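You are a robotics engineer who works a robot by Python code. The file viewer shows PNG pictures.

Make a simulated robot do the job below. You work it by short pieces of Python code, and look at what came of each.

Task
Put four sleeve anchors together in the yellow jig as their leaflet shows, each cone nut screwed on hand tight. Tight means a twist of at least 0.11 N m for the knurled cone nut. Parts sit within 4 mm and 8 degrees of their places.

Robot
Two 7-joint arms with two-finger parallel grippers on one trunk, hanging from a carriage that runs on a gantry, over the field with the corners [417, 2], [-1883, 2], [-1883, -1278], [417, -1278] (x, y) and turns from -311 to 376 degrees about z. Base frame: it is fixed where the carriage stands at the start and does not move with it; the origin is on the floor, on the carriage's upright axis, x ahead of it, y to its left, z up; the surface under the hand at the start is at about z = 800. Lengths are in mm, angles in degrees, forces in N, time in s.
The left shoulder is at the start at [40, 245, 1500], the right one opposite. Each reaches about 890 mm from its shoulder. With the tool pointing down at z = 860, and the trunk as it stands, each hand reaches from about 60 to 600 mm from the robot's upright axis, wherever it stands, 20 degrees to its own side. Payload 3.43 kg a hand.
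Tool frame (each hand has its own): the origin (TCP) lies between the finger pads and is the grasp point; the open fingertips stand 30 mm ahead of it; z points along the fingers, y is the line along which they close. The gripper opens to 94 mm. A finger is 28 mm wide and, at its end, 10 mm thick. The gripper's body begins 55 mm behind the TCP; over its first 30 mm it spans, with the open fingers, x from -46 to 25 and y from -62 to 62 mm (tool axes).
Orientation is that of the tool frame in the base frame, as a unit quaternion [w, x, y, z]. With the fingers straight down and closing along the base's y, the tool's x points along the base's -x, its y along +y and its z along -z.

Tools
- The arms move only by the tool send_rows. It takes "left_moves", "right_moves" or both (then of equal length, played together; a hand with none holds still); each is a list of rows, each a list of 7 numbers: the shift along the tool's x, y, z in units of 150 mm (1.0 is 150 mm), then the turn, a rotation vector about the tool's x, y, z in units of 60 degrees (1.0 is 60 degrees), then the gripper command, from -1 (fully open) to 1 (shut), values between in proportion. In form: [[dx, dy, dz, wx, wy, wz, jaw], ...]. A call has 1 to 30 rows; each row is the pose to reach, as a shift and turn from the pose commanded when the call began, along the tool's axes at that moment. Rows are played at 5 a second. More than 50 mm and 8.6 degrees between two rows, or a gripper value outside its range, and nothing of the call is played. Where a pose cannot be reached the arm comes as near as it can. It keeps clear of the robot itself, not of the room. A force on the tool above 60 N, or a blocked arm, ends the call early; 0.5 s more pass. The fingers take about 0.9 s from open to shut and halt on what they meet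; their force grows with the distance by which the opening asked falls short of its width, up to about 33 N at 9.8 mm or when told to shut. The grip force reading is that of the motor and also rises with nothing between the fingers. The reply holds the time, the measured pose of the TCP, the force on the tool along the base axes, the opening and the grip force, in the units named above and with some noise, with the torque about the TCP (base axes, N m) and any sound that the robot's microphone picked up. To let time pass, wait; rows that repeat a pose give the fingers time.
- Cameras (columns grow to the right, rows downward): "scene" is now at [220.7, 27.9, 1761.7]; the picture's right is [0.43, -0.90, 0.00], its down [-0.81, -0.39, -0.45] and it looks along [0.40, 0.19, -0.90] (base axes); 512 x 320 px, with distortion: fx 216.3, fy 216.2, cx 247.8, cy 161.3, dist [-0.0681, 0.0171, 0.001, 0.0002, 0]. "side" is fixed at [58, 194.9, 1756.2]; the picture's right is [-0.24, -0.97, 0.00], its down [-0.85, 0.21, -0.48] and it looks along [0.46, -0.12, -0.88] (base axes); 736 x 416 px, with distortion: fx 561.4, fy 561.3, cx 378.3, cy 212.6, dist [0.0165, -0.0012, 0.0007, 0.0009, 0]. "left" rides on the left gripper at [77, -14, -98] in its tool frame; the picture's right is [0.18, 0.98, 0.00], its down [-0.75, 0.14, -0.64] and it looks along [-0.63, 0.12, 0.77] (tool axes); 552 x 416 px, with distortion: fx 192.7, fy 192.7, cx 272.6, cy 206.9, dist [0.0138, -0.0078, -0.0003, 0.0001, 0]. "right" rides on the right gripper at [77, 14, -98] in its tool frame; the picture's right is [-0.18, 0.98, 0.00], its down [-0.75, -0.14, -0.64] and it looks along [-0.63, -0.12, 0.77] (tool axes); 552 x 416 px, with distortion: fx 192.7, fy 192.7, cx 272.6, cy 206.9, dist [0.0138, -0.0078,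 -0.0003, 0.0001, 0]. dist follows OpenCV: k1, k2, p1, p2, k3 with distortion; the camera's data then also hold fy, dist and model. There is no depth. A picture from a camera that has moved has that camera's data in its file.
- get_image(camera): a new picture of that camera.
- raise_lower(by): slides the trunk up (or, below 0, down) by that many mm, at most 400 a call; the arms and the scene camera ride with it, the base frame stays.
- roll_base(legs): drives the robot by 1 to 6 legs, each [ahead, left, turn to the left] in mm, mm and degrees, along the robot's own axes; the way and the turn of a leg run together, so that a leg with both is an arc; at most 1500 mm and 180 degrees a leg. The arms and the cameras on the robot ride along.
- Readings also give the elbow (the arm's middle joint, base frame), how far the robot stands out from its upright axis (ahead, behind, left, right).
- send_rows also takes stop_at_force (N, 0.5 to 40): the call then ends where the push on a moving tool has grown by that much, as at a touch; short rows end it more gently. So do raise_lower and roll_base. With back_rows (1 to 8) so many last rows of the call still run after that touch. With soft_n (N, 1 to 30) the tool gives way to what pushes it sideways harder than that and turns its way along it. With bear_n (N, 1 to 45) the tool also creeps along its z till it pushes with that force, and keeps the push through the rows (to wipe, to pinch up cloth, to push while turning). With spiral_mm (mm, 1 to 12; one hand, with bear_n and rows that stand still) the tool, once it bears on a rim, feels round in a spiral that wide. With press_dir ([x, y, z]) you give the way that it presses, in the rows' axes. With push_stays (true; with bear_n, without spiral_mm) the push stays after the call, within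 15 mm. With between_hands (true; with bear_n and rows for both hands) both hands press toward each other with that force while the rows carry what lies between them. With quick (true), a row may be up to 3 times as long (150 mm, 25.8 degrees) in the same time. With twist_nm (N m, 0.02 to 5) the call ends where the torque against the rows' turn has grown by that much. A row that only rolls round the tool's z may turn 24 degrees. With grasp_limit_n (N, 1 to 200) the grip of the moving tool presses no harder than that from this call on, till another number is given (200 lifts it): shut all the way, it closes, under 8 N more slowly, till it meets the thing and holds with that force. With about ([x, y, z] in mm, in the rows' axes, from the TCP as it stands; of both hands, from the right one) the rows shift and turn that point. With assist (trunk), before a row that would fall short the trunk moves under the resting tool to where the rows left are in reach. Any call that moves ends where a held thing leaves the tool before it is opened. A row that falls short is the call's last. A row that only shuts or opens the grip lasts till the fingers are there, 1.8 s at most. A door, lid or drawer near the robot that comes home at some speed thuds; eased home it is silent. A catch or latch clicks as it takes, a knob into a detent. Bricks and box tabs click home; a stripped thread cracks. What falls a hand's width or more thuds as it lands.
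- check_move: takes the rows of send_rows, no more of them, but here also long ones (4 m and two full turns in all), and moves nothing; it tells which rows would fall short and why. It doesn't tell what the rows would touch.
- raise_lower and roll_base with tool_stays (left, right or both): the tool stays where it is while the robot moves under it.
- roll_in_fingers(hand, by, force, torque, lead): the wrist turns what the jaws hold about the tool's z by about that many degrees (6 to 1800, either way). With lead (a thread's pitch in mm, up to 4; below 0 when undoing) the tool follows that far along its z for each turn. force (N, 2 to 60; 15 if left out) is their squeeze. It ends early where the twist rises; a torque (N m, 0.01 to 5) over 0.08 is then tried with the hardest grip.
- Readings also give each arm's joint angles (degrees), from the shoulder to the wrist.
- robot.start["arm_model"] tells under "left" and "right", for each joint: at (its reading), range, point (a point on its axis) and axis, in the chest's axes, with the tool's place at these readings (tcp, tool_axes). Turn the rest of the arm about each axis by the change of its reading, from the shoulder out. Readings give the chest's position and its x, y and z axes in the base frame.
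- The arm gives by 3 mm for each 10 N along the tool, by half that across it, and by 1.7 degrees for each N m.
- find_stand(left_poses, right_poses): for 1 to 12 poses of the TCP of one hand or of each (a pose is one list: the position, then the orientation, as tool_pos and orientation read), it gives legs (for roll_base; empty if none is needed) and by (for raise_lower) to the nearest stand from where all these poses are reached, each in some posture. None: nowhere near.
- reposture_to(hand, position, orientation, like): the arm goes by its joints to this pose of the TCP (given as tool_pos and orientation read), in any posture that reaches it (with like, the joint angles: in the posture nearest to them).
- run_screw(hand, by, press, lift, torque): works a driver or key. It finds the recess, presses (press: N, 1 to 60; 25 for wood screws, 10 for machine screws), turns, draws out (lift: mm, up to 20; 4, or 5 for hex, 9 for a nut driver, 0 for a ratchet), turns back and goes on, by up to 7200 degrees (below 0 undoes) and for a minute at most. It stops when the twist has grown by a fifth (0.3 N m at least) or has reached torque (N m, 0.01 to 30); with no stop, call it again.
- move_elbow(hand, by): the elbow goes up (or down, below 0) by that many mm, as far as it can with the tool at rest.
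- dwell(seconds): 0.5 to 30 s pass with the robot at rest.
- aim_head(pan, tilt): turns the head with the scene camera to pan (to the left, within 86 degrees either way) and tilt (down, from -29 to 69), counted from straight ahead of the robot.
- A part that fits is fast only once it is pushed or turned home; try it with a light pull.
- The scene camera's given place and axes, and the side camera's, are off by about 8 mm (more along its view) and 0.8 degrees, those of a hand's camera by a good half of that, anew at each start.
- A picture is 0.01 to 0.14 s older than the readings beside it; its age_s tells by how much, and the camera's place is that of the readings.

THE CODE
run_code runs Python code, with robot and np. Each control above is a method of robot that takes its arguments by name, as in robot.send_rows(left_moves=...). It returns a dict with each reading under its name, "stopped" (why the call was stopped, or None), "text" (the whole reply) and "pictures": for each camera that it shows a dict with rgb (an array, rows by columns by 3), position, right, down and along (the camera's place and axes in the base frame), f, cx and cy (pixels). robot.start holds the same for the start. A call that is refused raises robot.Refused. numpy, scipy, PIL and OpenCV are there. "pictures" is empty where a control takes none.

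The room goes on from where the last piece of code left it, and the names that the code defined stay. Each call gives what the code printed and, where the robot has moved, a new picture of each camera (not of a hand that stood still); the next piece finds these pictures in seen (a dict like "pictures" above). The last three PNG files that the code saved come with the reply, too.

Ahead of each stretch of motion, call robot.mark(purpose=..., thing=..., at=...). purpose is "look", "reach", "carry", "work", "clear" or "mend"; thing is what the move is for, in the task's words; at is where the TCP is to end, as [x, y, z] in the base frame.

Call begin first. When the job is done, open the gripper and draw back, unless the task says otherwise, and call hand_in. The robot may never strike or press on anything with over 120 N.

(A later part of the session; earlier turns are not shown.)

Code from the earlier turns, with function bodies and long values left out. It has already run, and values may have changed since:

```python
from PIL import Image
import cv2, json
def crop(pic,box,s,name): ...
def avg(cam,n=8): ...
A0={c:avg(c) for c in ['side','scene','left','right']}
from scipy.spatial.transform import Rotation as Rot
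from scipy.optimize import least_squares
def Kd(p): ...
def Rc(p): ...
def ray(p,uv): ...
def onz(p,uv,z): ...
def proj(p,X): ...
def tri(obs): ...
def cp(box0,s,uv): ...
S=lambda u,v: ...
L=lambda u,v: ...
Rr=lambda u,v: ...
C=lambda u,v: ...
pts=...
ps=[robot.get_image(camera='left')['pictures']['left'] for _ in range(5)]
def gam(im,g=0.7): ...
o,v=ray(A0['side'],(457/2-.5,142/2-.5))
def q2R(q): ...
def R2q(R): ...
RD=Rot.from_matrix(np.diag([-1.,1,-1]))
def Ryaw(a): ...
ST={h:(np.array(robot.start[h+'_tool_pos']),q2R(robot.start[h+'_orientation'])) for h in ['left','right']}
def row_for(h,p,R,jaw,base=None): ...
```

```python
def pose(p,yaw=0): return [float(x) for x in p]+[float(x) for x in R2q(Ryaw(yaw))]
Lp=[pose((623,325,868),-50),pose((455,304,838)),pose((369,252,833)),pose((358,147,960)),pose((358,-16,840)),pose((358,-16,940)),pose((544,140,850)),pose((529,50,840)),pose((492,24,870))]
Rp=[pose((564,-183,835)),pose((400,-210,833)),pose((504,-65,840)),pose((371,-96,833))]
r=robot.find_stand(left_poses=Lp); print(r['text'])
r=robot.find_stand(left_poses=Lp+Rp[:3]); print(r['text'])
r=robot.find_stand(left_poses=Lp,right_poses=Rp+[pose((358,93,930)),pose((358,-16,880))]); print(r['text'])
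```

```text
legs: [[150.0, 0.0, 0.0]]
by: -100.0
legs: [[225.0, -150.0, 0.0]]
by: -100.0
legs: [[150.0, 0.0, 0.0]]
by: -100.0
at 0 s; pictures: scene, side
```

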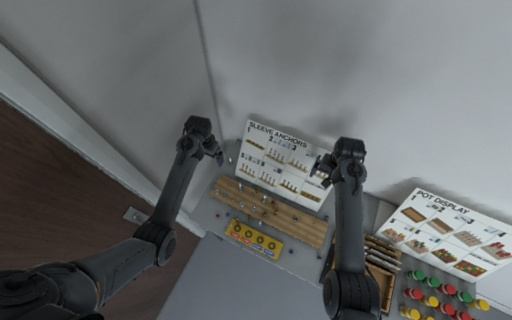

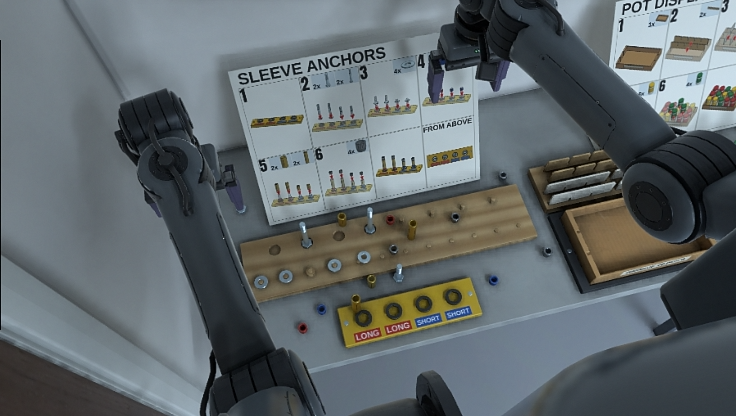

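```python
LOG=[]; JAW={'left':-1.,'right':-1.}; LAST={}
def upd(r,show=True,hands=('left',)):
    LAST.clear(); LAST.update(r)
    for h in ['left','right']:
        if h+'_tool_pos' in r: ST[h]=(np.array(r[h+'_tool_pos'],float),q2R(r[h+'_orientation']))
    if show:
        for h in hands:
            p,R=ST[h]; e=np.degrees((R*RD.inv()).as_rotvec())
            print(f"t={r['time']} {h} p={p} rot={e} F={r[h+'_ft_force']} T={r[h+'_wrist_torque']} open={r[h+'_opening']} gf={r[h+'_gripper_force']} elbow={r[h+'_elbow']} stopped={r['stopped']}")
    return r
def jaw_of(w): return float(np.clip(1-w/47.,-1,1))
def yaw_of(h):
    M=(ST[h][1]*RD.inv()).as_matrix(); return float(np.degrees(np.arctan2(M[1,0],M[0,0])))
VIEWS=[]
def snap(h,name,n=4):
    p=avg(h,n); p['hand']=h; p['name']=name; p['tcp']=ST[h][0].copy(); p['R']=ST[h][1]; p['open']=LAST.get(h+'_opening',94)
    VIEWS.append(p); return p
for h in ['left','right']:
    p=A0[h]; p['hand']=h; p['name']='start_'+h; p['tcp']=ST[h][0].copy(); p['R']=ST[h][1]; p['open']=94.; VIEWS.append(p)
robot.mark(purpose='reach',thing='short bolt',at=[522,349,908])
r=upd(robot.raise_lower(by=-110,tool_stays='right'),hands=('left','right')); print(r['text'])
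v1=snap('left','v1')
crop(v1,(0,0,552,416),2.5,'a.png')
```

```text
t=1.7 left p=[519.8 351.1 944.7] rot=[ 0.   -0.11  0.11] F=[-0.1, -0.1, 1.0] T=[-0.02, 0.02, 0.03] open=93.8 gf=0.0 elbow=[166.3, 274.6, 1113.0] stopped=None
t=1.7 right p=[ 619.1  -95.1 1058.2] rot=[0. 0. 0.] F=[-0.6, 0.6, -0.6] T=[-0.01, -0.04, 0.0] open=94.1 gf=0.0 elbow=[272.5, -185.6, 1187.3] stopped=None
time: 1.7
left_tool_pos: [519.8, 351.1, 944.7]
left_orientation: [0.001, -0.001, 1.0, 0.0]
left_ft_force: [-0.1, -0.1, 1.0]
left_wrist_torque: [-0.02, 0.02, 0.03]
left_opening: 93.8
left_gripper_force: 0.0
left_joint angles: [16.9, 3.6, 11.9, 81.3, -0.4, -98.5, -12.0]
left_elbow: [166.3, 274.6, 1113.0]
right_tool_pos: [619.1, -95.1, 1058.2]
right_orientation: [0.0, 0.0, 1.0, 0.0]
right_ft_force: [-0.6, 0.6, -0.6]
right_wrist_torque: [-0.01, -0.04, 0.0]
right_opening: 94.1
right_gripper_force: 0.0
right_joint angles: [39.1, -9.5, -11.1, 64.6, -1.0, -104.6, 15.5]
right_elbow: [272.5, -185.6, 1187.3]
right hand out of reach, approached as far as the arm can: row 1
trunk travel left (down, up): [-579.0, 202.0]
robot x, y, heading: [-0.2, 1.8, -0.1]
stands out: [667.0, 94.0, 414.0, 312.0]
chest position: [0.1, -1.6, 1427.5]
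chest axes: [[1.0, 0.0, 0.0], [0.0, 1.0, 0.0], [0.0, 0.0, 1.0]]
head pan, tilt: [25.5, 63.5]
at 2 s; pictures: scene, left, side, a.png
```

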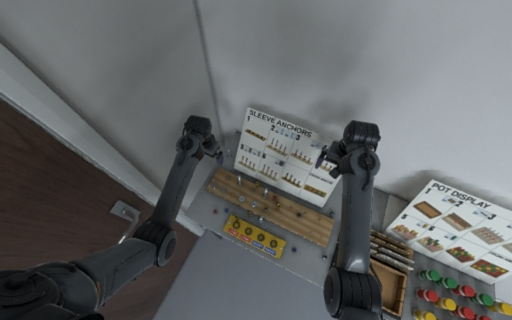

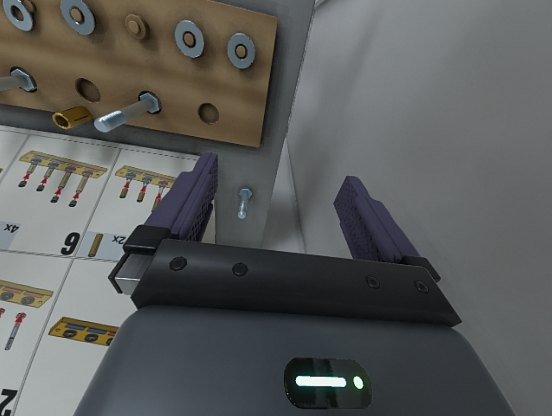

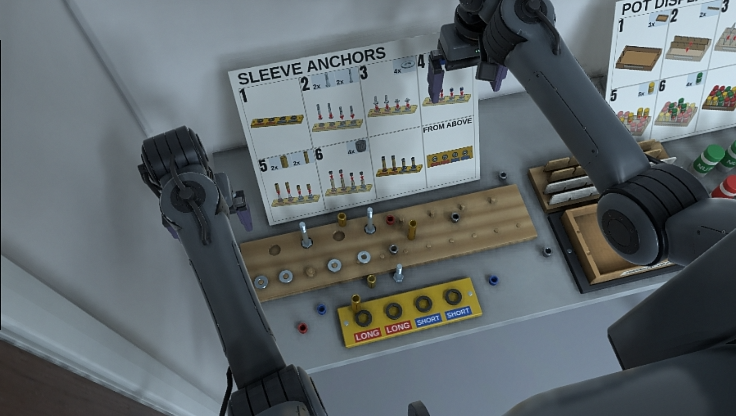

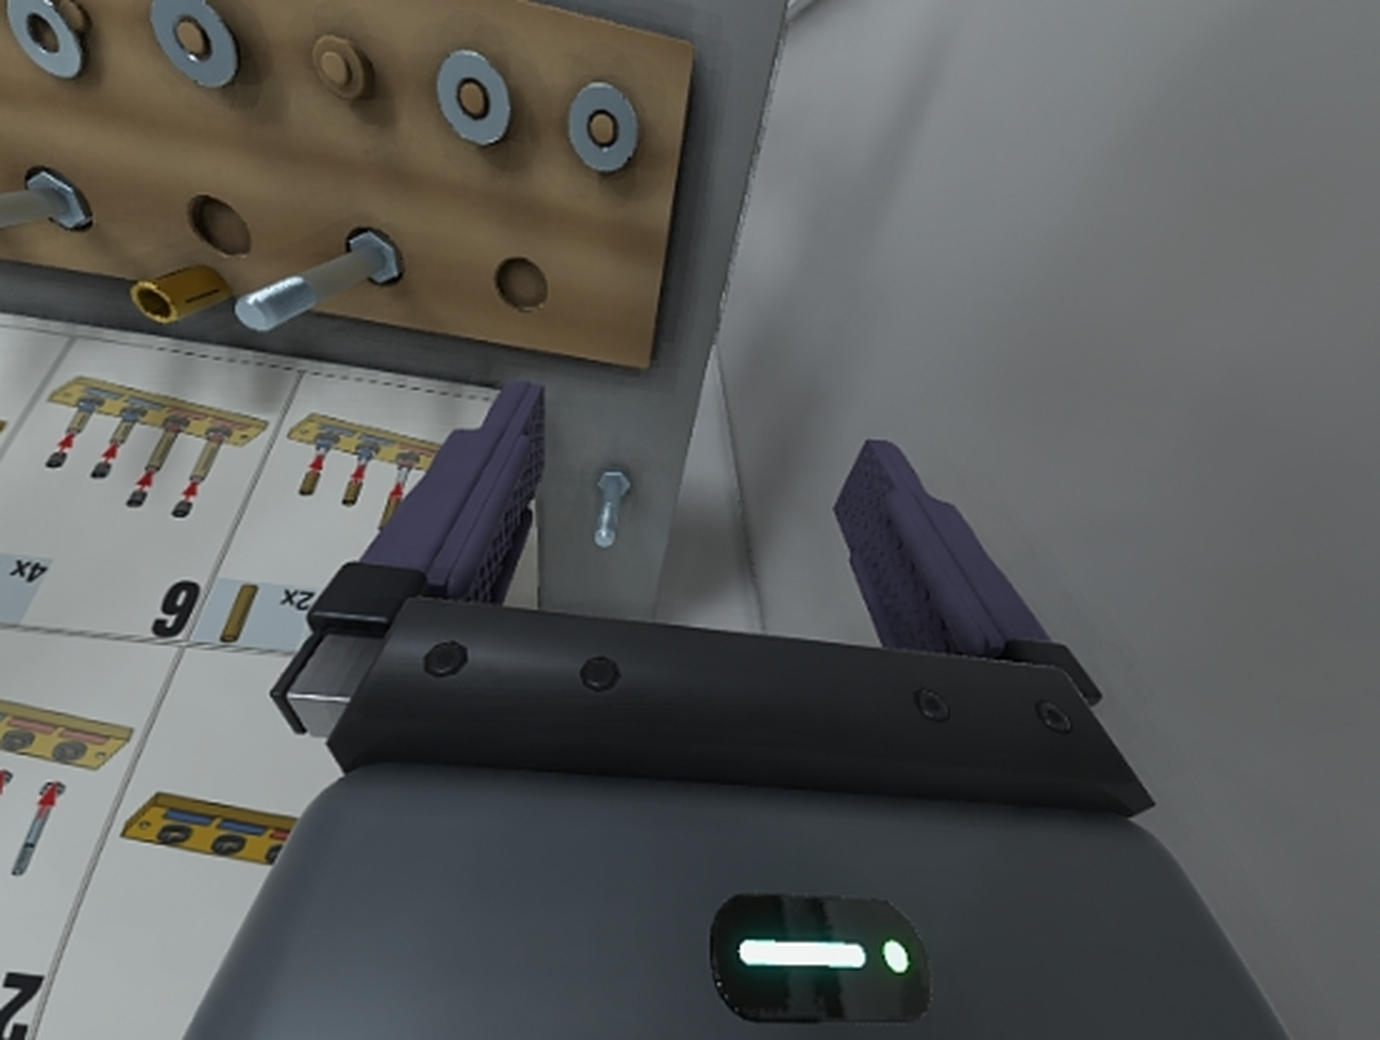

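```python
for i in range(3):
    r=robot.dwell(seconds=0.5); upd(r,hands=('left','right')); print(r['chest position'],r['left_joint angles'],r['robot x, y, heading'])
    p=robot.get_image(camera='left')['pictures']['left']; print(p['position'],p['position']-ST['left'][0],np.round(p['along'],4).tolist())
print(v1['position'],v1['position']-v1['tcp'])
for p,y in [((623,325,868),-55),((623,325,900),-55),((358,147,965),0),((529,50,840),0),((544,140,850),0)]:
    print(p,robot.check_move(left_moves=[row_for('left',p,Ryaw(y),0)])['text'])
```

```text
t=2.2 left p=[519.7 350.9 944.3] rot=[ 0.   -0.11  0.11] F=[-0.3, 0.3, 0.5] T=[0.01, -0.01, -0.05] open=93.8 gf=0.1 elbow=[166.3, 274.6, 1113.0] stopped=None
t=2.2 right p=[ 619.2  -95.1 1058.2] rot=[0. 0. 0.] F=[0.9, 0.9, -0.1] T=[0.06, 0.01, -0.01] open=94.1 gf=0.0 elbow=[272.5, -185.6, 1187.3] stopped=None
[0.1, -1.6, 1427.6] [16.9, 3.6, 11.9, 81.2, -0.4, -98.5, -12.0] [-0.2, 1.8, -0.1]
[ 444.8  336.4 1042.2] [-74.9 -14.5  97.9] [0.631, 0.1187, -0.7667]
t=2.7 left p=[519.7 350.9 944.2] rot=[ 0.   -0.11  0.11] F=[-0.4, -0.3, 0.4] T=[0.0, -0.03, 0.02] open=93.8 gf=0.1 elbow=[166.3, 274.6, 1113.0] stopped=None
t=2.7 right p=[ 619.3  -95.  1058.2] rot=[0. 0. 0.] F=[-0.1, 0.4, 0.2] T=[0.01, -0.01, -0.01] open=94.1 gf=0.1 elbow=[272.5, -185.6, 1187.3] stopped=None
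[0.1, -1.6, 1427.6] [16.9, 3.6, 11.9, 81.2, -0.4, -98.5, -12.0] [-0.2, 1.8, -0.1]
[ 444.7  336.4 1042.1] [-75.  -14.5  97.9] [0.6309, 0.1187, -0.7668]
t=3.2 left p=[519.7 351.  944.2] rot=[ 0.   -0.11  0.11] F=[0.3, -0.2, 0.0] T=[-0.03, -0.02, -0.04] open=93.8 gf=0.1 elbow=[166.3, 274.6, 1113.0] stopped=None
t=3.2 right p=[ 619.2  -95.1 1058.1] rot=[0. 0. 0.] F=[0.4, -0.3, -0.3] T=[0.01, 0.01, 0.01] open=94.1 gf=0.1 elbow=[272.5, -185.6, 1187.3] stopped=None
[0.1, -1.6, 1427.6] [16.9, 3.6, 11.9, 81.2, -0.4, -98.5, -12.0] [-0.2, 1.8, -0.1]
[ 444.8  336.4 1042.1] [-74.9 -14.6  97.9] [0.631, 0.1187, -0.7668]
[ 444.9  336.5 1042.6] [-74.9 -14.6  97.9]
(623, 325, 868) every row is in reach
(623, 325, 900) every row is in reach
(358, 147, 965) every row is in reach
(529, 50, 840) every row is in reach
(544, 140, 850) every row is in reach
at 3 s; pictures: scene, side
```

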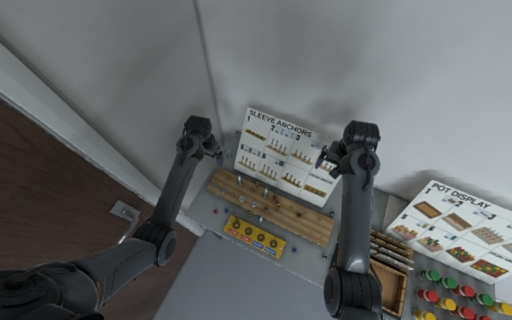

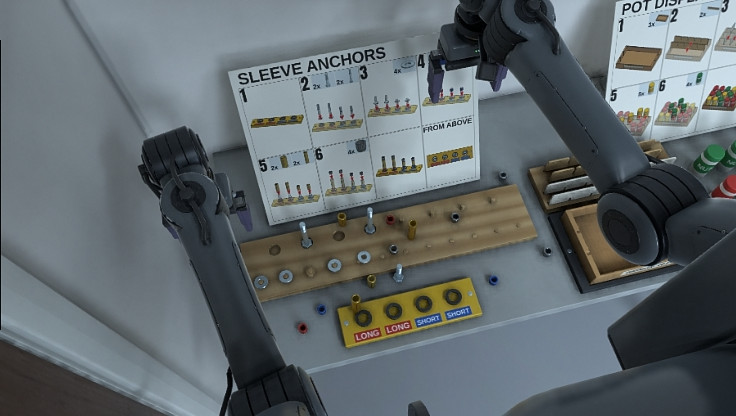

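```python
pr=avg('right',4); print(pr['position'],A0['right']['position'],pr['position']-ST['right'][0],np.round(pr['along'],4).tolist(),np.round(A0['right']['along'],4).tolist())
sift=cv2.SIFT_create(contrastThreshold=0.015)
def handmask(p):
    m=np.full(p['rgb'].shape[:2],255,np.uint8); im=p['rgb'].astype(int)
    pur=((im[...,2]-im[...,1])>9)&((im[...,0]-im[...,1])>1)
    pur=cv2.morphologyEx(pur.astype(np.uint8),cv2.MORPH_OPEN,np.ones((3,3)))
    m[cv2.dilate(pur,np.ones((13,13)))>0]=0
    poly=np.array([(55,416),(100,300),(100,270),(125,215),(200,230),(440,250),(470,320),(530,416)])
    if p.get('hand','left')=='right': poly=np.array([(35,416),(90,320),(110,250),(350,225),(420,215),(425,300),(480,416)])
    cv2.fillPoly(m,[poly],0); return m
def feats(p):
    if 'kp' not in p:
        g=cv2.resize(cv2.cvtColor(p['rgb'],cv2.COLOR_RGB2GRAY),None,fx=2,fy=2,interpolation=cv2.INTER_CUBIC)
        k,d=sift.detectAndCompute(g,cv2.resize(handmask(p),None,fx=2,fy=2,interpolation=cv2.INTER_NEAREST))
        p['kp']=(np.array([x.pt for x in k])-0.25+0.5)/2-0.5; p['de']=d
    return p['kp'],p['de']
def match(a,b,ratio=0.75):
    ka,da=feats(a);kb,db=feats(b)
    ms=cv2.BFMatcher().knnMatch(da,db,k=2)
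    ms=[m for m,n in ms if m.distance<ratio*n.distance]
    return ka[[m.queryIdx for m in ms]],kb[[m.trainIdx for m in ms]]
pr['hand']='right'
a,b=match(A0['right'],pr); d=b-a; print(len(a),np.median(d,0))
a,b=match(A0['left'],v1); print(len(a))
ra=np.array([ray(A0['left'],u)[1] for u in a]); rb=np.array([ray(v1,u)[1] for u in b])
def res(x):
    t=np.array([x[0],x[1],-74.5]); rb2=Rot.from_rotvec(np.radians(x[2:5])).apply(rb); n=np.cross(ra,t); n/=np.linalg.norm(n,axis=1)[:,None]; return np.r_[(n*rb2).sum(1)*250,x[2:5]/0.1*0.3]
s=least_squares(res,np.zeros(5),loss='cauchy',f_scale=0.4); print(s.x,np.median(abs(s.fun)))
```

```text
[ 542.6  -79.7 1157.1] [ 542.7  -79.7 1156.8] [-76.6  15.4  99. ] [0.6317, -0.118, -0.7662] [0.6317, -0.118, -0.7661]
1411 [0.02 0.01]
407
[ 0.57 -0.26 -0.05  0.11  0.04] 0.20407886671843026
at 3 s; pictures: none, as the robot has not moved
```

```python
from PIL import ImageDraw
def show(p,box,s,name,pts=None,lines=None,g=0.8,grid=0):
    im=Image.fromarray(gam(p['rgb'],g)).crop(box); im=im.resize((int(im.width*s),int(im.height*s)),Image.BICUBIC); d=ImageDraw.Draw(im)
    T=lambda uv:((uv[0]-box[0]+.5)*s,(uv[1]-box[1]+.5)*s)
    if grid:
        for u in range((box[0]//grid+1)*grid,box[2],grid): d.line([T((u,box[1])),(T((u,0))[0],10)],fill=(255,255,0)); d.text((T((u,0))[0]+2,10),str(u),fill=(255,255,0))
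        for v in range((box[1]//grid+1)*grid,box[3],grid): d.line([(0,T((0,v))[1]),(10,T((0,v))[1])],fill=(255,255,0)); d.text((12,T((0,v))[1]-4),str(v),fill=(255,255,0))
    if pts is not None:
        for uv in pts:
            x,y=T(uv); d.ellipse([x-1.5,y-1.5,x+1.5,y+1.5],fill=(0,255,0))
    if lines is not None:
        for l in lines: d.line([T(uv) for uv in l],fill=(255,0,255),width=1)
    if name: im.save(name)
    return im
def toolcam(h):
    sg=-1 if h=='left' else 1
    p=A0[h]; R=p['R'].inv()
    return dict(p,position=np.array([77,14.*sg,-98]),right=R.apply(p['right']),down=R.apply(p['down']),along=R.apply(p['along']))
tc=toolcam('left'); print(tc['right'],tc['down'],tc['along'])
ln=[proj(tc,[(14,s*47,-30),(14,s*47,30),(-14,s*47,30),(-14,s*47,-30)]) for s in (1,-1)]+[proj(tc,[(14,s*47,30),(14,s*57,30)]) for s in (1,-1)]
show(v1,(120,130,260,270),8,'a.png',lines=ln,g=0.6,grid=10); show(v1,(310,150,450,290),8,'b.png',lines=ln,g=0.6,grid=10)
tc=toolcam('right')
ln=[proj(tc,[(14,s*47,-30),(14,s*47,30),(-14,s*47,30),(-14,s*47,-30)]) for s in (1,-1)]+[proj(tc,[(14,s*47,30),(14,s*57,30)]) for s in (1,-1)]
show(pr,(100,130,440,290),4,'c.png',lines=ln,g=0.6,grid=10)
```

```text
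[ 0.18  0.98 -0.  ] [-0.76  0.14 -0.64] [-0.63  0.12  0.77]
at 3 s; pictures: a.png, b.png, c.png
```

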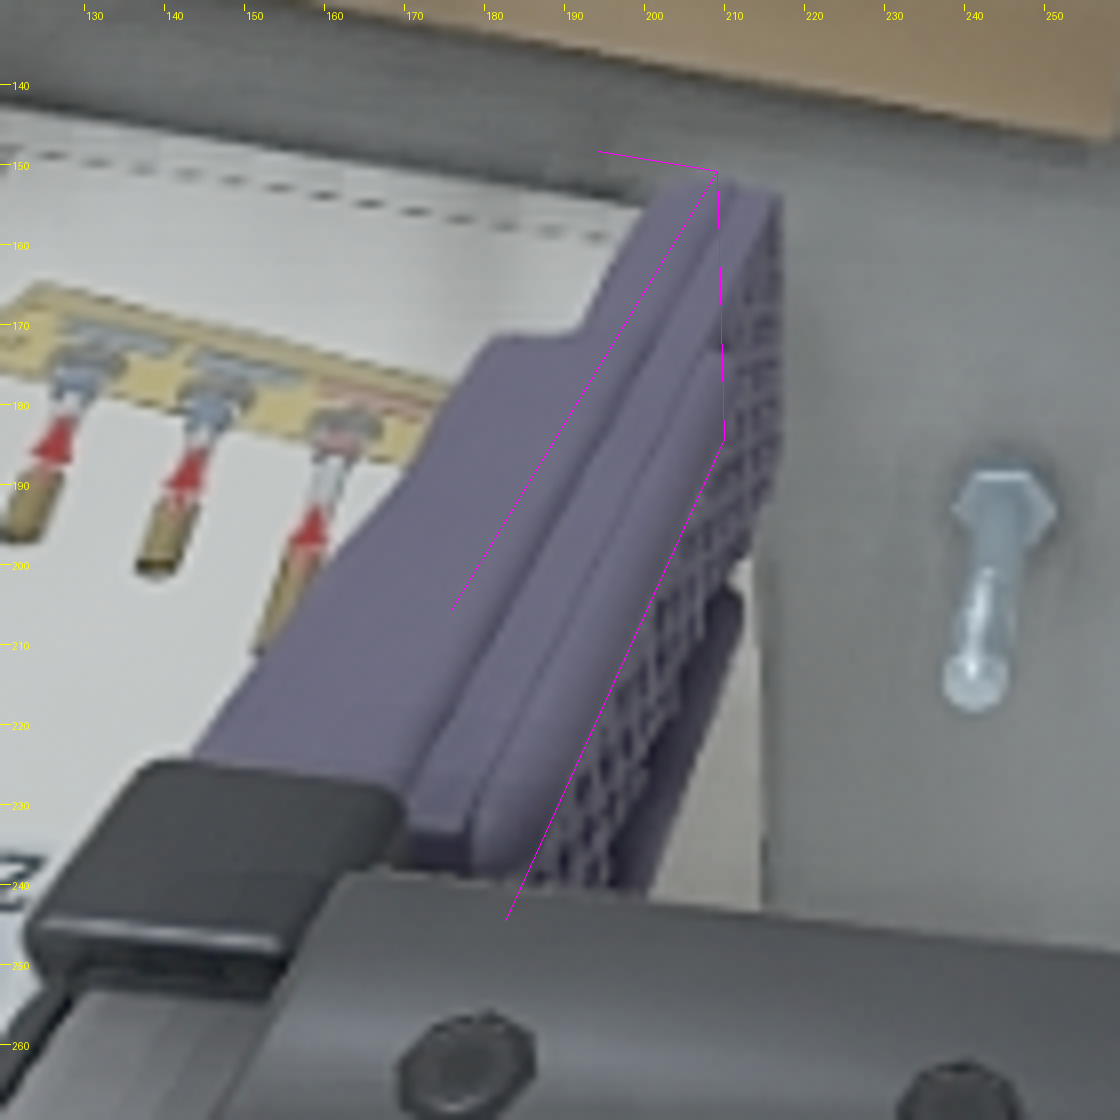

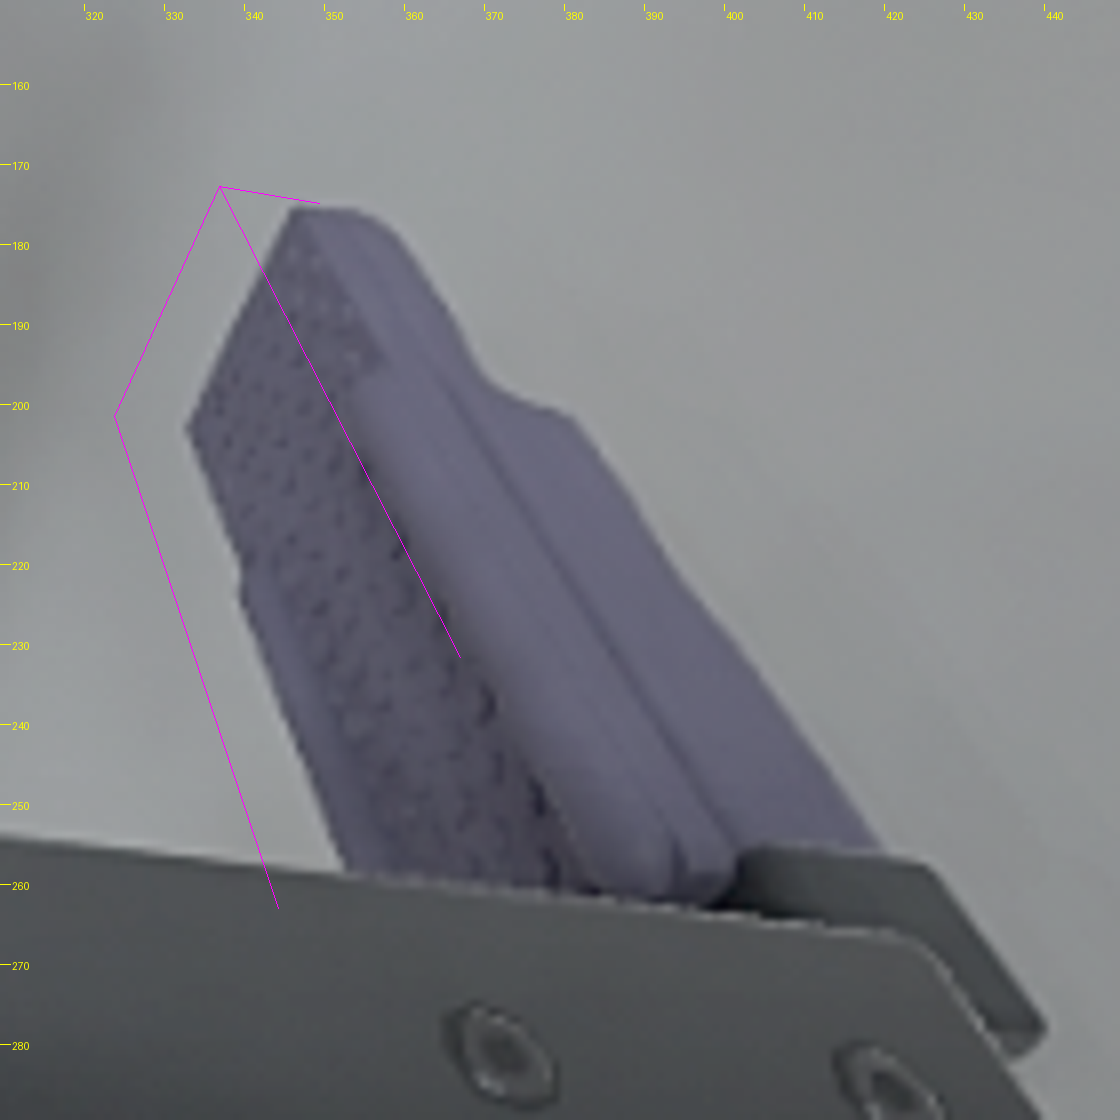

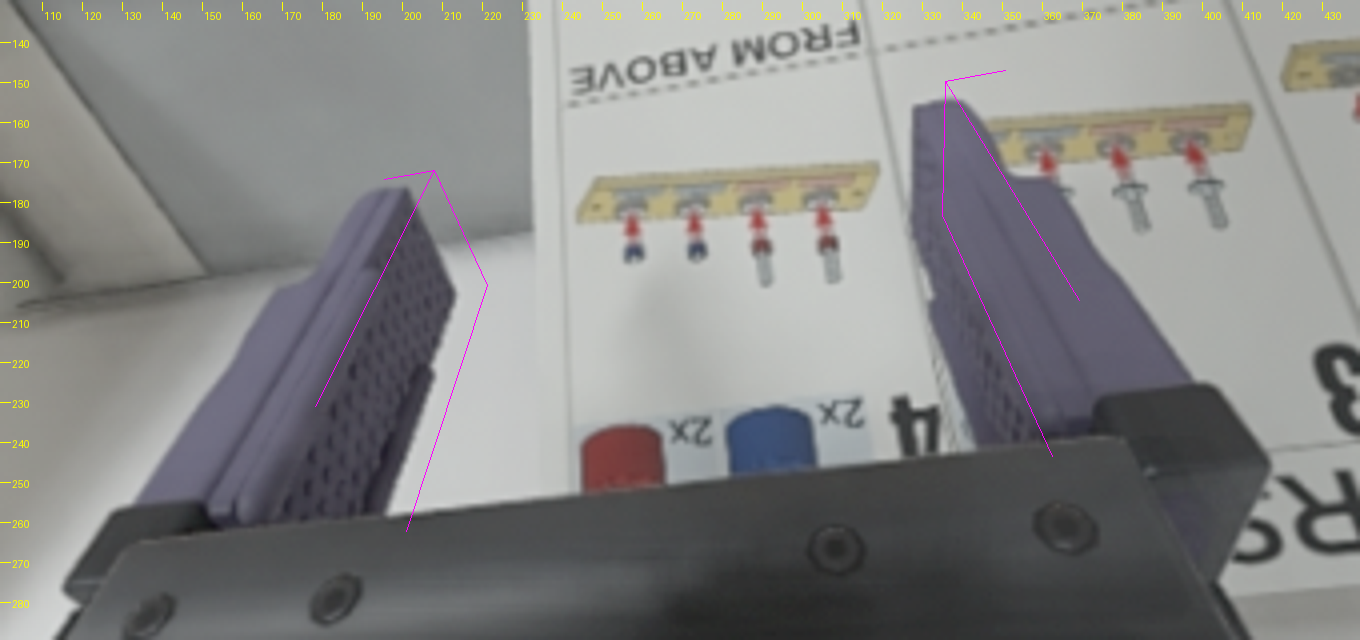

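```python
l0=A0['left']
print('far top',tri([(l0,cp((0,0),5,(1237,920))),(v1,cp((120,130),8,(975,682)))]))
print('far head',tri([(l0,cp((0,0),5,(1248,850))),(v1,cp((120,130),8,(1004,510)))]))
V=lambda u,v:(v1,cp((0,0),2.5,(u,v)))
print('A top',tri([L(750,517),V(258,313)]))
print('w1',tri([L(1245,250),V(603,127)])); print('w2',tri([L(1053,205),V(473,97)]))
print('board FL',tri([L(1310,640),V(648,367)]))
a,b=match(l0,v1); X=np.array([tri([(l0,u),(v1,w)])[0] for u,w in zip(a,b)]); e=np.array([max(tri([(l0,u),(v1,w)])[1]) for u,w in zip(a,b)])
m=(X[:,0]>585)&(X[:,0]<750)&(X[:,1]<275)&(X[:,1]>0)&(e<0.6)&(X[:,2]>800)
s=least_squares(lambda c:c[0]+c[1]*(X[m,2]-800)+c[2]*(X[m,1]-272)-X[m,0],[577,.57,0],loss='cauchy'); print(s.x,m.sum())
c=s.x
for uv in [(556/2.5,345/2.5)]:
    o,v=ray(l0,uv); print(onz(l0,uv,803))
```

```text
far top (array([616.34, 327.44, 859.03]), [0.5, 0.5])
far head (array([621.36, 326.59, 805.38]), [0.6, 0.6])
A top (array([516.43, 214.49, 884.78]), [0.4, 0.4])
w1 (array([454.73, 306.55, 797.44]), [0.3, 0.3])
w2 (array([454.43, 261.83, 811.87]), [0.2, 0.2])
board FL (array([542.69, 337.27, 810.43]), [0.2, 0.2])
[572.27   0.56  -0.01] 96
[573.37 276.86 803.  ]
at 3 s; pictures: none, as the robot has not moved
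```

```python
def path_rows(h,wps,w=None,v=40.,wmax=8.0,rad=25.,jawspan=(0,1),hold=0,base=None,nmin=2):
    """wps: list of (x,y,z,yaw); smooth eased path from the present pose"""
    p0,R0=base or ST[h]; y0=yaw_of(h)
    W=[np.r_[p0,y0]]+[np.array(x,float) for x in wps]
    pts=[W[0]]
    for i in range(1,len(W)-1):
        a,b,c=W[i-1],W[i],W[i+1]; la=np.linalg.norm((b-a)[:3]); lc=np.linalg.norm((c-b)[:3])
        s=b+(a-b)*min(rad/max(la,1e-6),.5); e=b+(c-b)*min(rad/max(lc,1e-6),.5)
        for t in np.linspace(0,1,12): pts.append((1-t)**2*s+2*t*(1-t)*b+t*t*e)
    pts.append(W[-1]); pts=np.array(pts); d=np.diff(pts,axis=0)
    cost=np.maximum(np.linalg.norm(d[:,:3],axis=1)/v,abs(d[:,3])/wmax)+1e-9; cs=np.r_[0,np.cumsum(cost)]
    n=max(nmin,int(np.ceil(cs[-1]))+2); ramp=min(2.,n/2)
    tt=np.linspace(0,n,n*20+1); vel=np.minimum(1,np.minimum(tt,n-tt)/ramp); ss=np.r_[0,np.cumsum((vel[1:]+vel[:-1])/2)]; ss=ss/ss[-1]*cs[-1]
    j0=JAW[h]; j1=j0 if w is None else jaw_of(w); rows=[]
    tilt0=(R0*Ryaw(y0).inv()).as_rotvec()
    for k in range(1,n+1):
        q=np.array([np.interp(ss[k*20],cs,pts[:,i]) for i in range(4)])
        f=np.clip((k/n-jawspan[0])/(jawspan[1]-jawspan[0]+1e-9),0,1)
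        rows.append(row_for(h,q[:3],Rot.from_rotvec(tilt0*(1-k/n))*Ryaw(q[3]),float(j0+(j1-j0)*f),(p0,R0)))
    rows+= [list(rows[-1])]*hold
    return [[float(x) for x in r] for r in rows]
def send(h,rows,**kw):
    r=robot.send_rows(**{h+'_moves':rows},**kw); JAW[h]=rows[-1][6]; upd(r,hands=(h,))
    extra=[l for l in r['text'].split('\n') if not l.startswith(('time','left_','right_','trunk travel','robot x','stands out','chest','head pan'))]
    if extra: print('  >>',extra)
    return r
def go(h,wps,w=None,kw={},**k):
    rows=path_rows(h,wps,w,**k); return send(h,rows,**kw)
def camoff(p): return p['R'].inv().apply(p['position']-p['tcp'])
robot.mark(purpose='reach',thing='short bolt',at=[618,323,866])
wp=[(570,338,935,-35),(618,323,905,-60)]
print(robot.check_move(left_moves=path_rows('left',wp,40))['text'])
r=go('left',wp,40); print(r['chest position'],r['left_joint angles'])
v2=snap('left','v2'); print(camoff(v2),v2['position']-v2['tcp'])
crop(v2,(0,0,552,416),2.5,'a.png')
```

```text
every row is in reach
t=5.6 left p=[618.6 321.5 905.7] rot=[  0.     0.36 -59.84] F=[0.2, 0.1, 0.1] T=[0.03, -0.01, -0.02] open=39.9 gf=0.0 elbow=[272.1, 292.5, 1185.3] stopped=None
  >> ["left joints allow a turn about the tool's z of: [160.0, -300.0]"]
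[0.3, -1.6, 1427.6] [38.7, 8.1, 4.1, 41.9, -22.3, -80.8, -46.1]
[ 76.46 -13.77 -99.16] [-49.8  58.9  99.6]
at 6 s; pictures: scene, left, side, a.png
```

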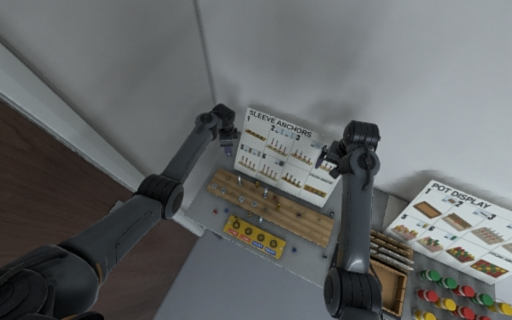

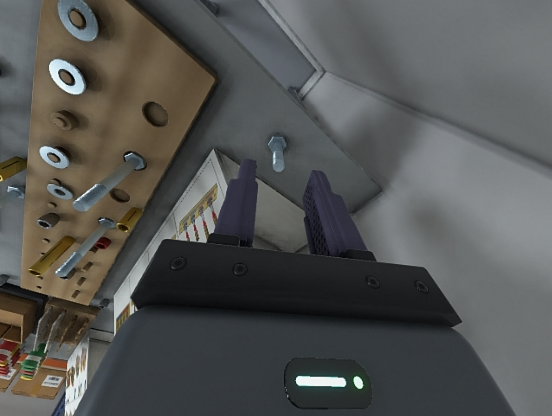

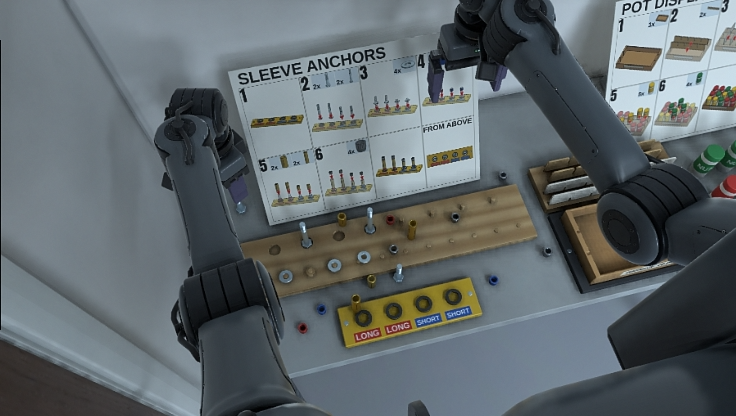

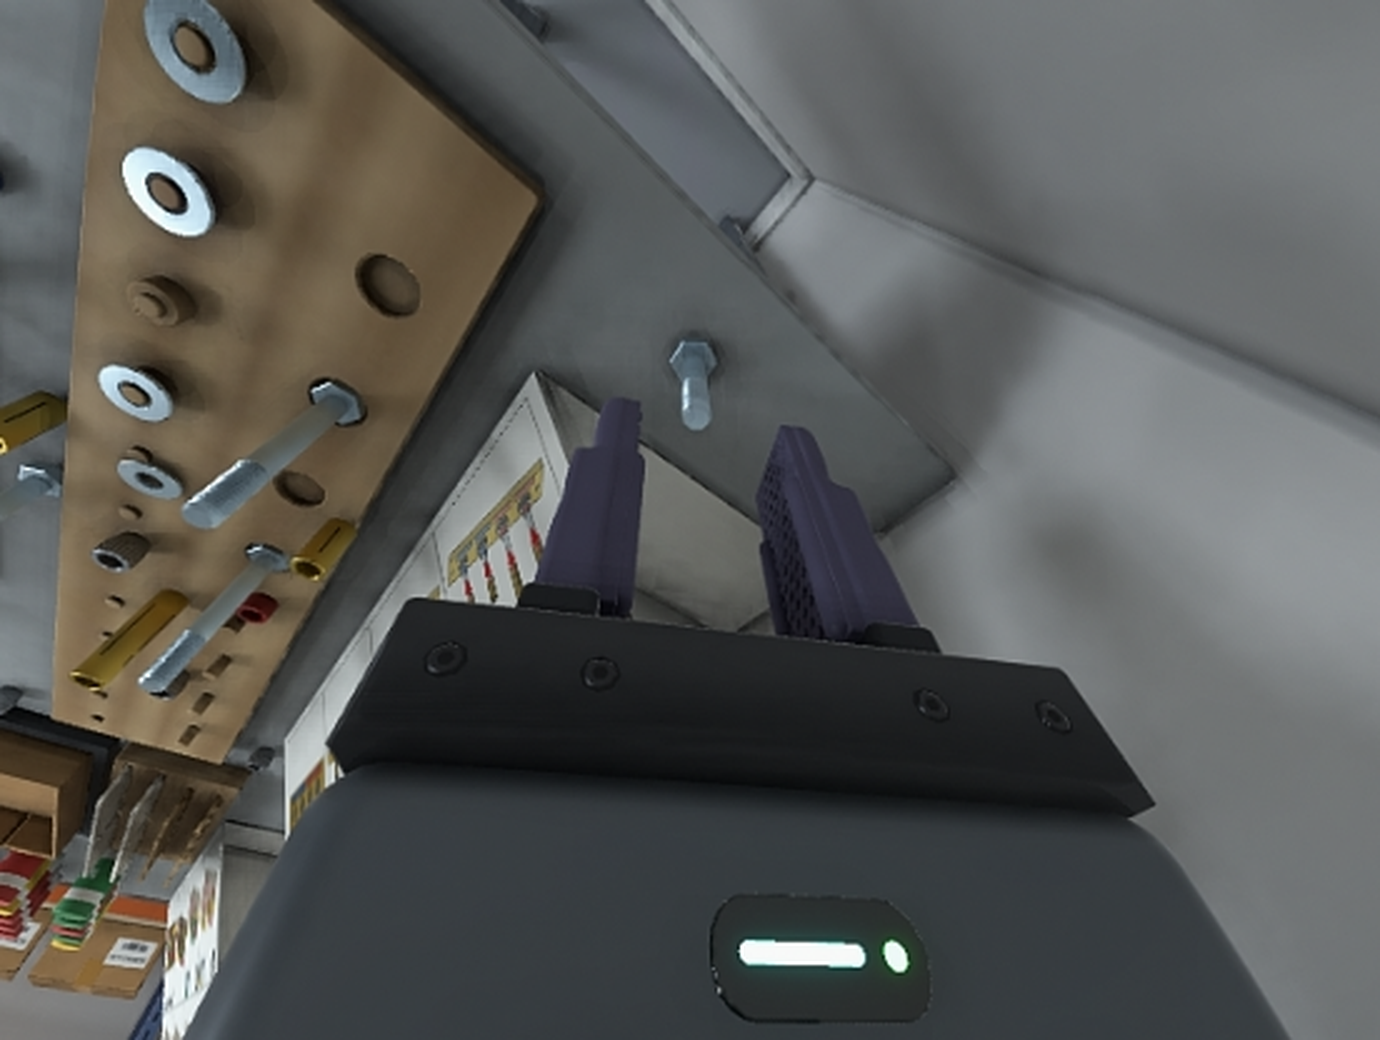

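```python
from scipy.ndimage import map_coordinates, gaussian_filter
def nomcam(h):
    sg=-1 if h=='left' else 1; az=np.radians(10.6)*sg; t=np.radians(40.)
    al=np.array([-np.sin(t)*np.cos(az),-np.sin(t)*np.sin(az),np.cos(t)]); ri=np.array([-np.sin(az),np.cos(az),0]); dn=np.cross(al,ri)
    return np.array([76.8,14.4*sg,-98.4]),np.stack([ri,dn,al],1)
def handpose(p):
    t,M=nomcam(p['hand']); R=Rc(p)@M.T; return p['position']-R@t,R
for p in VIEWS:
    t,R=handpose(p); print(p['name'],t,t-p['tcp'],np.degrees((Rot.from_matrix(R)*p['R'].inv()).as_rotvec()))
CAL={'left':np.zeros(6),'right':np.zeros(6)}
def cam(p,cal=None,dp=None,tool=False):
    h=p['hand']; c=CAL[h] if cal is None else cal; t,M=nomcam(h)
    T,R=(np.zeros(3),np.eye(3)) if tool else handpose(p)
    if dp is None and not tool: dp=p.get('dp')
    if dp is not None: T=T+dp[:3]; R=Rot.from_rotvec(np.radians(dp[3:])).as_matrix()@R
    Mw=R@Rot.from_rotvec(np.radians(c[3:6])).as_matrix()@M
    return dict(rgb=p['rgb'],position=T+R@(t+c[:3]),right=Mw[:,0],down=Mw[:,1],along=Mw[:,2],f=p['f'],fy=p['fy'],cx=p['cx'],cy=p['cy'],dist=p['dist'])
def rays(p,uv):
    K,d=Kd(p); n=cv2.undistortPoints(np.array(uv,float).reshape(-1,1,2),K,d)[:,0]
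    v=np.c_[n,np.ones(len(n))]@Rc(p).T; return v/np.linalg.norm(v,axis=1)[:,None]
Q=lambda u,v:cp((0,0),2.5,(u,v))
obs={'w1':[(l0,L(1245,250)[1]),(v1,Q(603,127)),(v2,Q(196,48))],
'w2':[(l0,L(1053,205)[1]),(v1,Q(473,97)),(v2,Q(168,191))],
'w3':[(l0,L(643,112)[1]),(v1,Q(194,36)),(v2,Q(135,393))],
'well1':[(l0,L(1108,496)[1]),(v1,Q(521,283)),(v2,Q(388,285))],
'well3':[(l0,L(644,402)[1]),(v1,Q(219,225)),(v2,Q(299,488))],
'FL':[(l0,L(1310,640)[1]),(v1,Q(648,367)),(v2,Q(541,198))],
'fartop':[(l0,L(1237,920)[1]),(v1,cp((120,130),8,(975,682))),(v2,Q(696,416))],
'Atop':[(l0,L(750,517)[1]),(v1,Q(258,313)),(v2,Q(203,512))],
'ss':[(l0,L(552,517)[1]),(v1,Q(155,301)),(v2,Q(308,567))],
'leafBL':[(l0,L(1118,690)[1]),(v2,Q(535,372))]}
names=list(obs); X0=np.array([tri(obs[k])[0] for k in names])
def res(x):
    c=x[:6]; X=x[6:].reshape(-1,3); r=[c[:3]/4*.4,c[3:]/.45*.4]
    for k,Xk in zip(names,X):
        for p,uv in obs[k]: r.append(proj(cam(p,c),Xk)[0]-uv)
    return np.concatenate(r)
s=least_squares(res,np.r_[np.zeros(6),X0.ravel()],loss='soft_l1',f_scale=.5); print(s.x[:6],np.sqrt(np.mean(s.fun[6:]**2)))
for k,X in zip(names,s.x[6:].reshape(-1,3)): print(k,X)
CAL['left']=s.x[:6].copy()
show(v2,(220,120,350,250),8,'a.png',g=0.6,grid=10,lines=[proj(cam(v2,tool=True),[(14,q*20,-30),(14,q*20,30),(-14,q*20,30),(-14,q*20,-30)]) for q in (1,-1)])
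```

```text
start_left [ 520.93  350.44 1018.7 ] [-1.47  0.94  0.1 ] [-0.03  0.26 -0.05]
start_right [ 619.49  -94.06 1058.39] [0.09 0.94 0.49] [ 0.08 -0.01 -0.07]
v1 [521.61 350.98 944.14] [ 1.81 -0.12 -0.56] [ 0.04  0.16 -0.1 ]
v2 [619.02 321.73 906.19] [0.42 0.23 0.49] [0.09 0.2  0.05]
[ 3.88 -6.53 -0.2  -0.74 -0.08  0.14] 0.2049571888656174
w1 [450.47 305.55 819.23]
w2 [450.36 261.34 820.13]
w3 [450.63 173.13 821.05]
well1 [510.87 273.21 810.49]
well3 [510.8  152.21 810.82]
FL [539.88 334.01 808.95]
fartop [618.09 323.35 852.69]
Atop [510.89 213.14 887.79]
ss [534.34 139.9  840.93]
leafBL [569.25 274.89 801.93]
at 6 s; pictures: a.png
```

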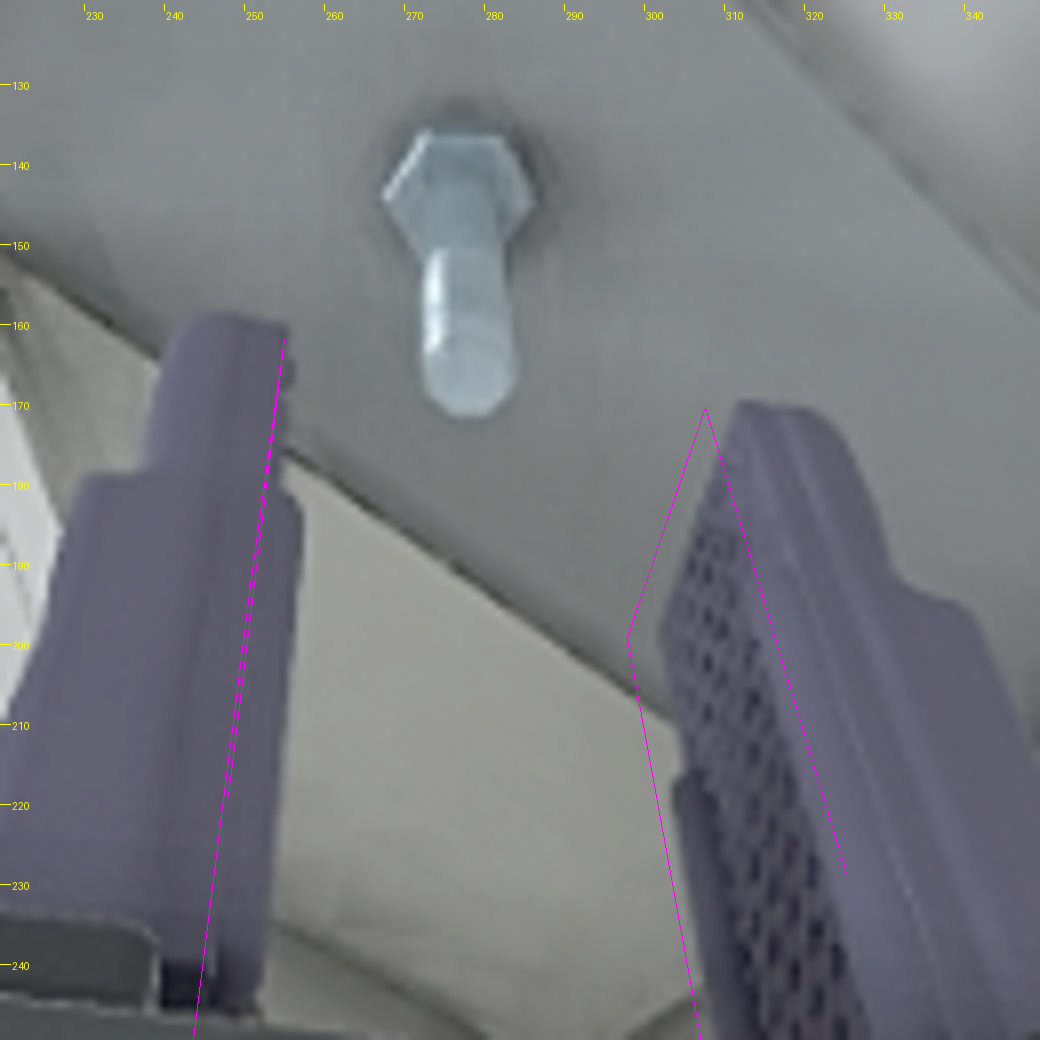

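```python
FING={'left':[(-1,1,93.8,(217.0,153.6)),(-1,1,39.9,(255.4,160.0)),(1,1,93.8,(346.0,175.3)),(1,1,39.9,(311.7,169.5)),(1,-1,93.8,(332.8,203.0)),(1,-1,39.9,(301.8,199.0))]}
def res(x):
    c=x[:6]; f=x[6:9]; X=x[9:].reshape(-1,3); r=[c[:3]/4*.4,c[3:]/.45*.4,(f-[14,30,0])/[2,.5,1]*.4]
    tcm=cam(v2,c,tool=True)
    for sy,sx,o,uv in FING['left']: r.append((proj(tcm,(sx*f[0],sy*(o/2+f[2]),f[1]))[0]-uv)*.7)
    for k,Xk in zip(names,X):
        for p,uv in obs[k]: r.append(proj(cam(p,c),Xk)[0]-uv)
    return np.concatenate(r)
s=least_squares(res,np.r_[np.zeros(6),14,30,0,X0.ravel()],loss='soft_l1',f_scale=.5); print(s.x[:9],np.sqrt(np.mean(s.fun[21:]**2)),s.fun[9:21])
for k,X in zip(names,s.x[9:].reshape(-1,3)): print(k,X)
CAL['left']=s.x[:6].copy()
def circ(c,r,n=60,a0=0): 
    a=np.linspace(0,2*np.pi,n+1)+np.radians(a0); return np.c_[c[0]+r*np.cos(a),c[1]+r*np.sin(a),np.full(n+1,c[2])]
c2=cam(v2)
for uv in [(272.3,136),(282.2,136.3),(286.2,144.3),(267.3,144.3)]: print(onz(c2,uv,806.5))
print(onz(c2,(272.2,165.7),852.5),onz(c2,(283.9,165.7),852.5),onz(c2,(278,171.4),852.5))
print(handpose(v2))
```

```text
[ 1.72 -8.27  0.85 -0.91  0.03  0.1  14.05 29.98  1.36] 0.2352195328755656 [-0.07  0.3  -0.08  0.2  -0.03 -0.32  0.29 -0.04 -0.55  0.05 -0.11 -0.11]
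w1 [452.12 304.66 820.69]
w2 [451.99 261.02 821.36]
w3 [452.27 173.69 821.87]
well1 [511.68 272.98 812.42]
well3 [511.69 153.35 811.99]
FL [540.18 332.85 811.44]
fartop [616.63 322.47 855.14]
Atop [511.78 213.6  888.39]
ss [534.92 141.29 841.81]
leafBL [569.05 274.94 804.71]
[607.96 326.09 806.5 ]
[615.87 332.43 806.5 ]
[624.72 329.   806.5 ]
[609.6  316.13 806.5 ]
[613.63 318.58 852.5 ] [621.39 325.17 852.5 ] [621.19 317.68 852.5 ]
(array([619.02, 321.73, 906.19]), array([[-0.5 ,  0.86, -0.01],
       [ 0.86,  0.5 ,  0.  ],
       [ 0.01, -0.01, -1.  ]]))
at 6 s; pictures: none, as the robot has not moved
```

```python
RD_={}
def upd(r,show=True,hands=('left',)):
    LAST.clear(); LAST.update(r)
    for h in ['left','right']:
        RD_[h]=(np.array(r[h+'_tool_pos'],float),q2R(r[h+'_orientation']))
        p=r['pictures'].get(h) or robot.get_image(camera=h)['pictures'][h]
        T,R=handpose(dict(p,hand=h)); ST[h]=(T,Rot.from_matrix(R))
    if show:
        for h in hands:
            p,R=ST[h]; y=yaw_of(h); e=np.degrees((R*Ryaw(y).inv()).as_rotvec())
            print(f"t={r['time']} {h} p={p} (read-p {RD_[h][0]-p}) yaw={y:.1f} tilt={e[:2]} F={r[h+'_ft_force']} T={r[h+'_wrist_torque']} open={r[h+'_opening']} gf={r[h+'_gripper_force']} elb={r[h+'_elbow']} stop={r['stopped']}")
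    return r
T,R=handpose(v2); ST['left']=(T,Rot.from_matrix(R))
def with_grip(rows,w,n=1):
    return rows+[rows[-1][:6]+[jaw_of(w)]]*n
rows=with_grip(path_rows('left',[(617.2,322.5,862,-60)],26,v=22),0)
r=send('left',rows)
v3=snap('left','v3')
show(v3,(220,120,350,250),8,'a.png',g=0.6,grid=10,lines=[proj(cam(v3),circ((617.2,322.5,z),rr,n,39.5)) for z,rr,n in [(806.5,9.8,6),(853,5,30)]])
```

```text
t=7.6 left p=[616.64 323.85 861.74] (read-p [ 0.16 -0.65 -0.34]) yaw=-60.4 tilt=[-0.05 -0.1 ] F=[0.3, -0.1, 0.2] T=[-0.02, 0.01, -0.02] open=8.2 gf=33.0 elb=[290.5, 297.0, 1205.0] stop=None
  >> ["left joints allow a turn about the tool's z of: [140.0, -270.0]"]
at 8 s; pictures: scene, left, side, a.png
```

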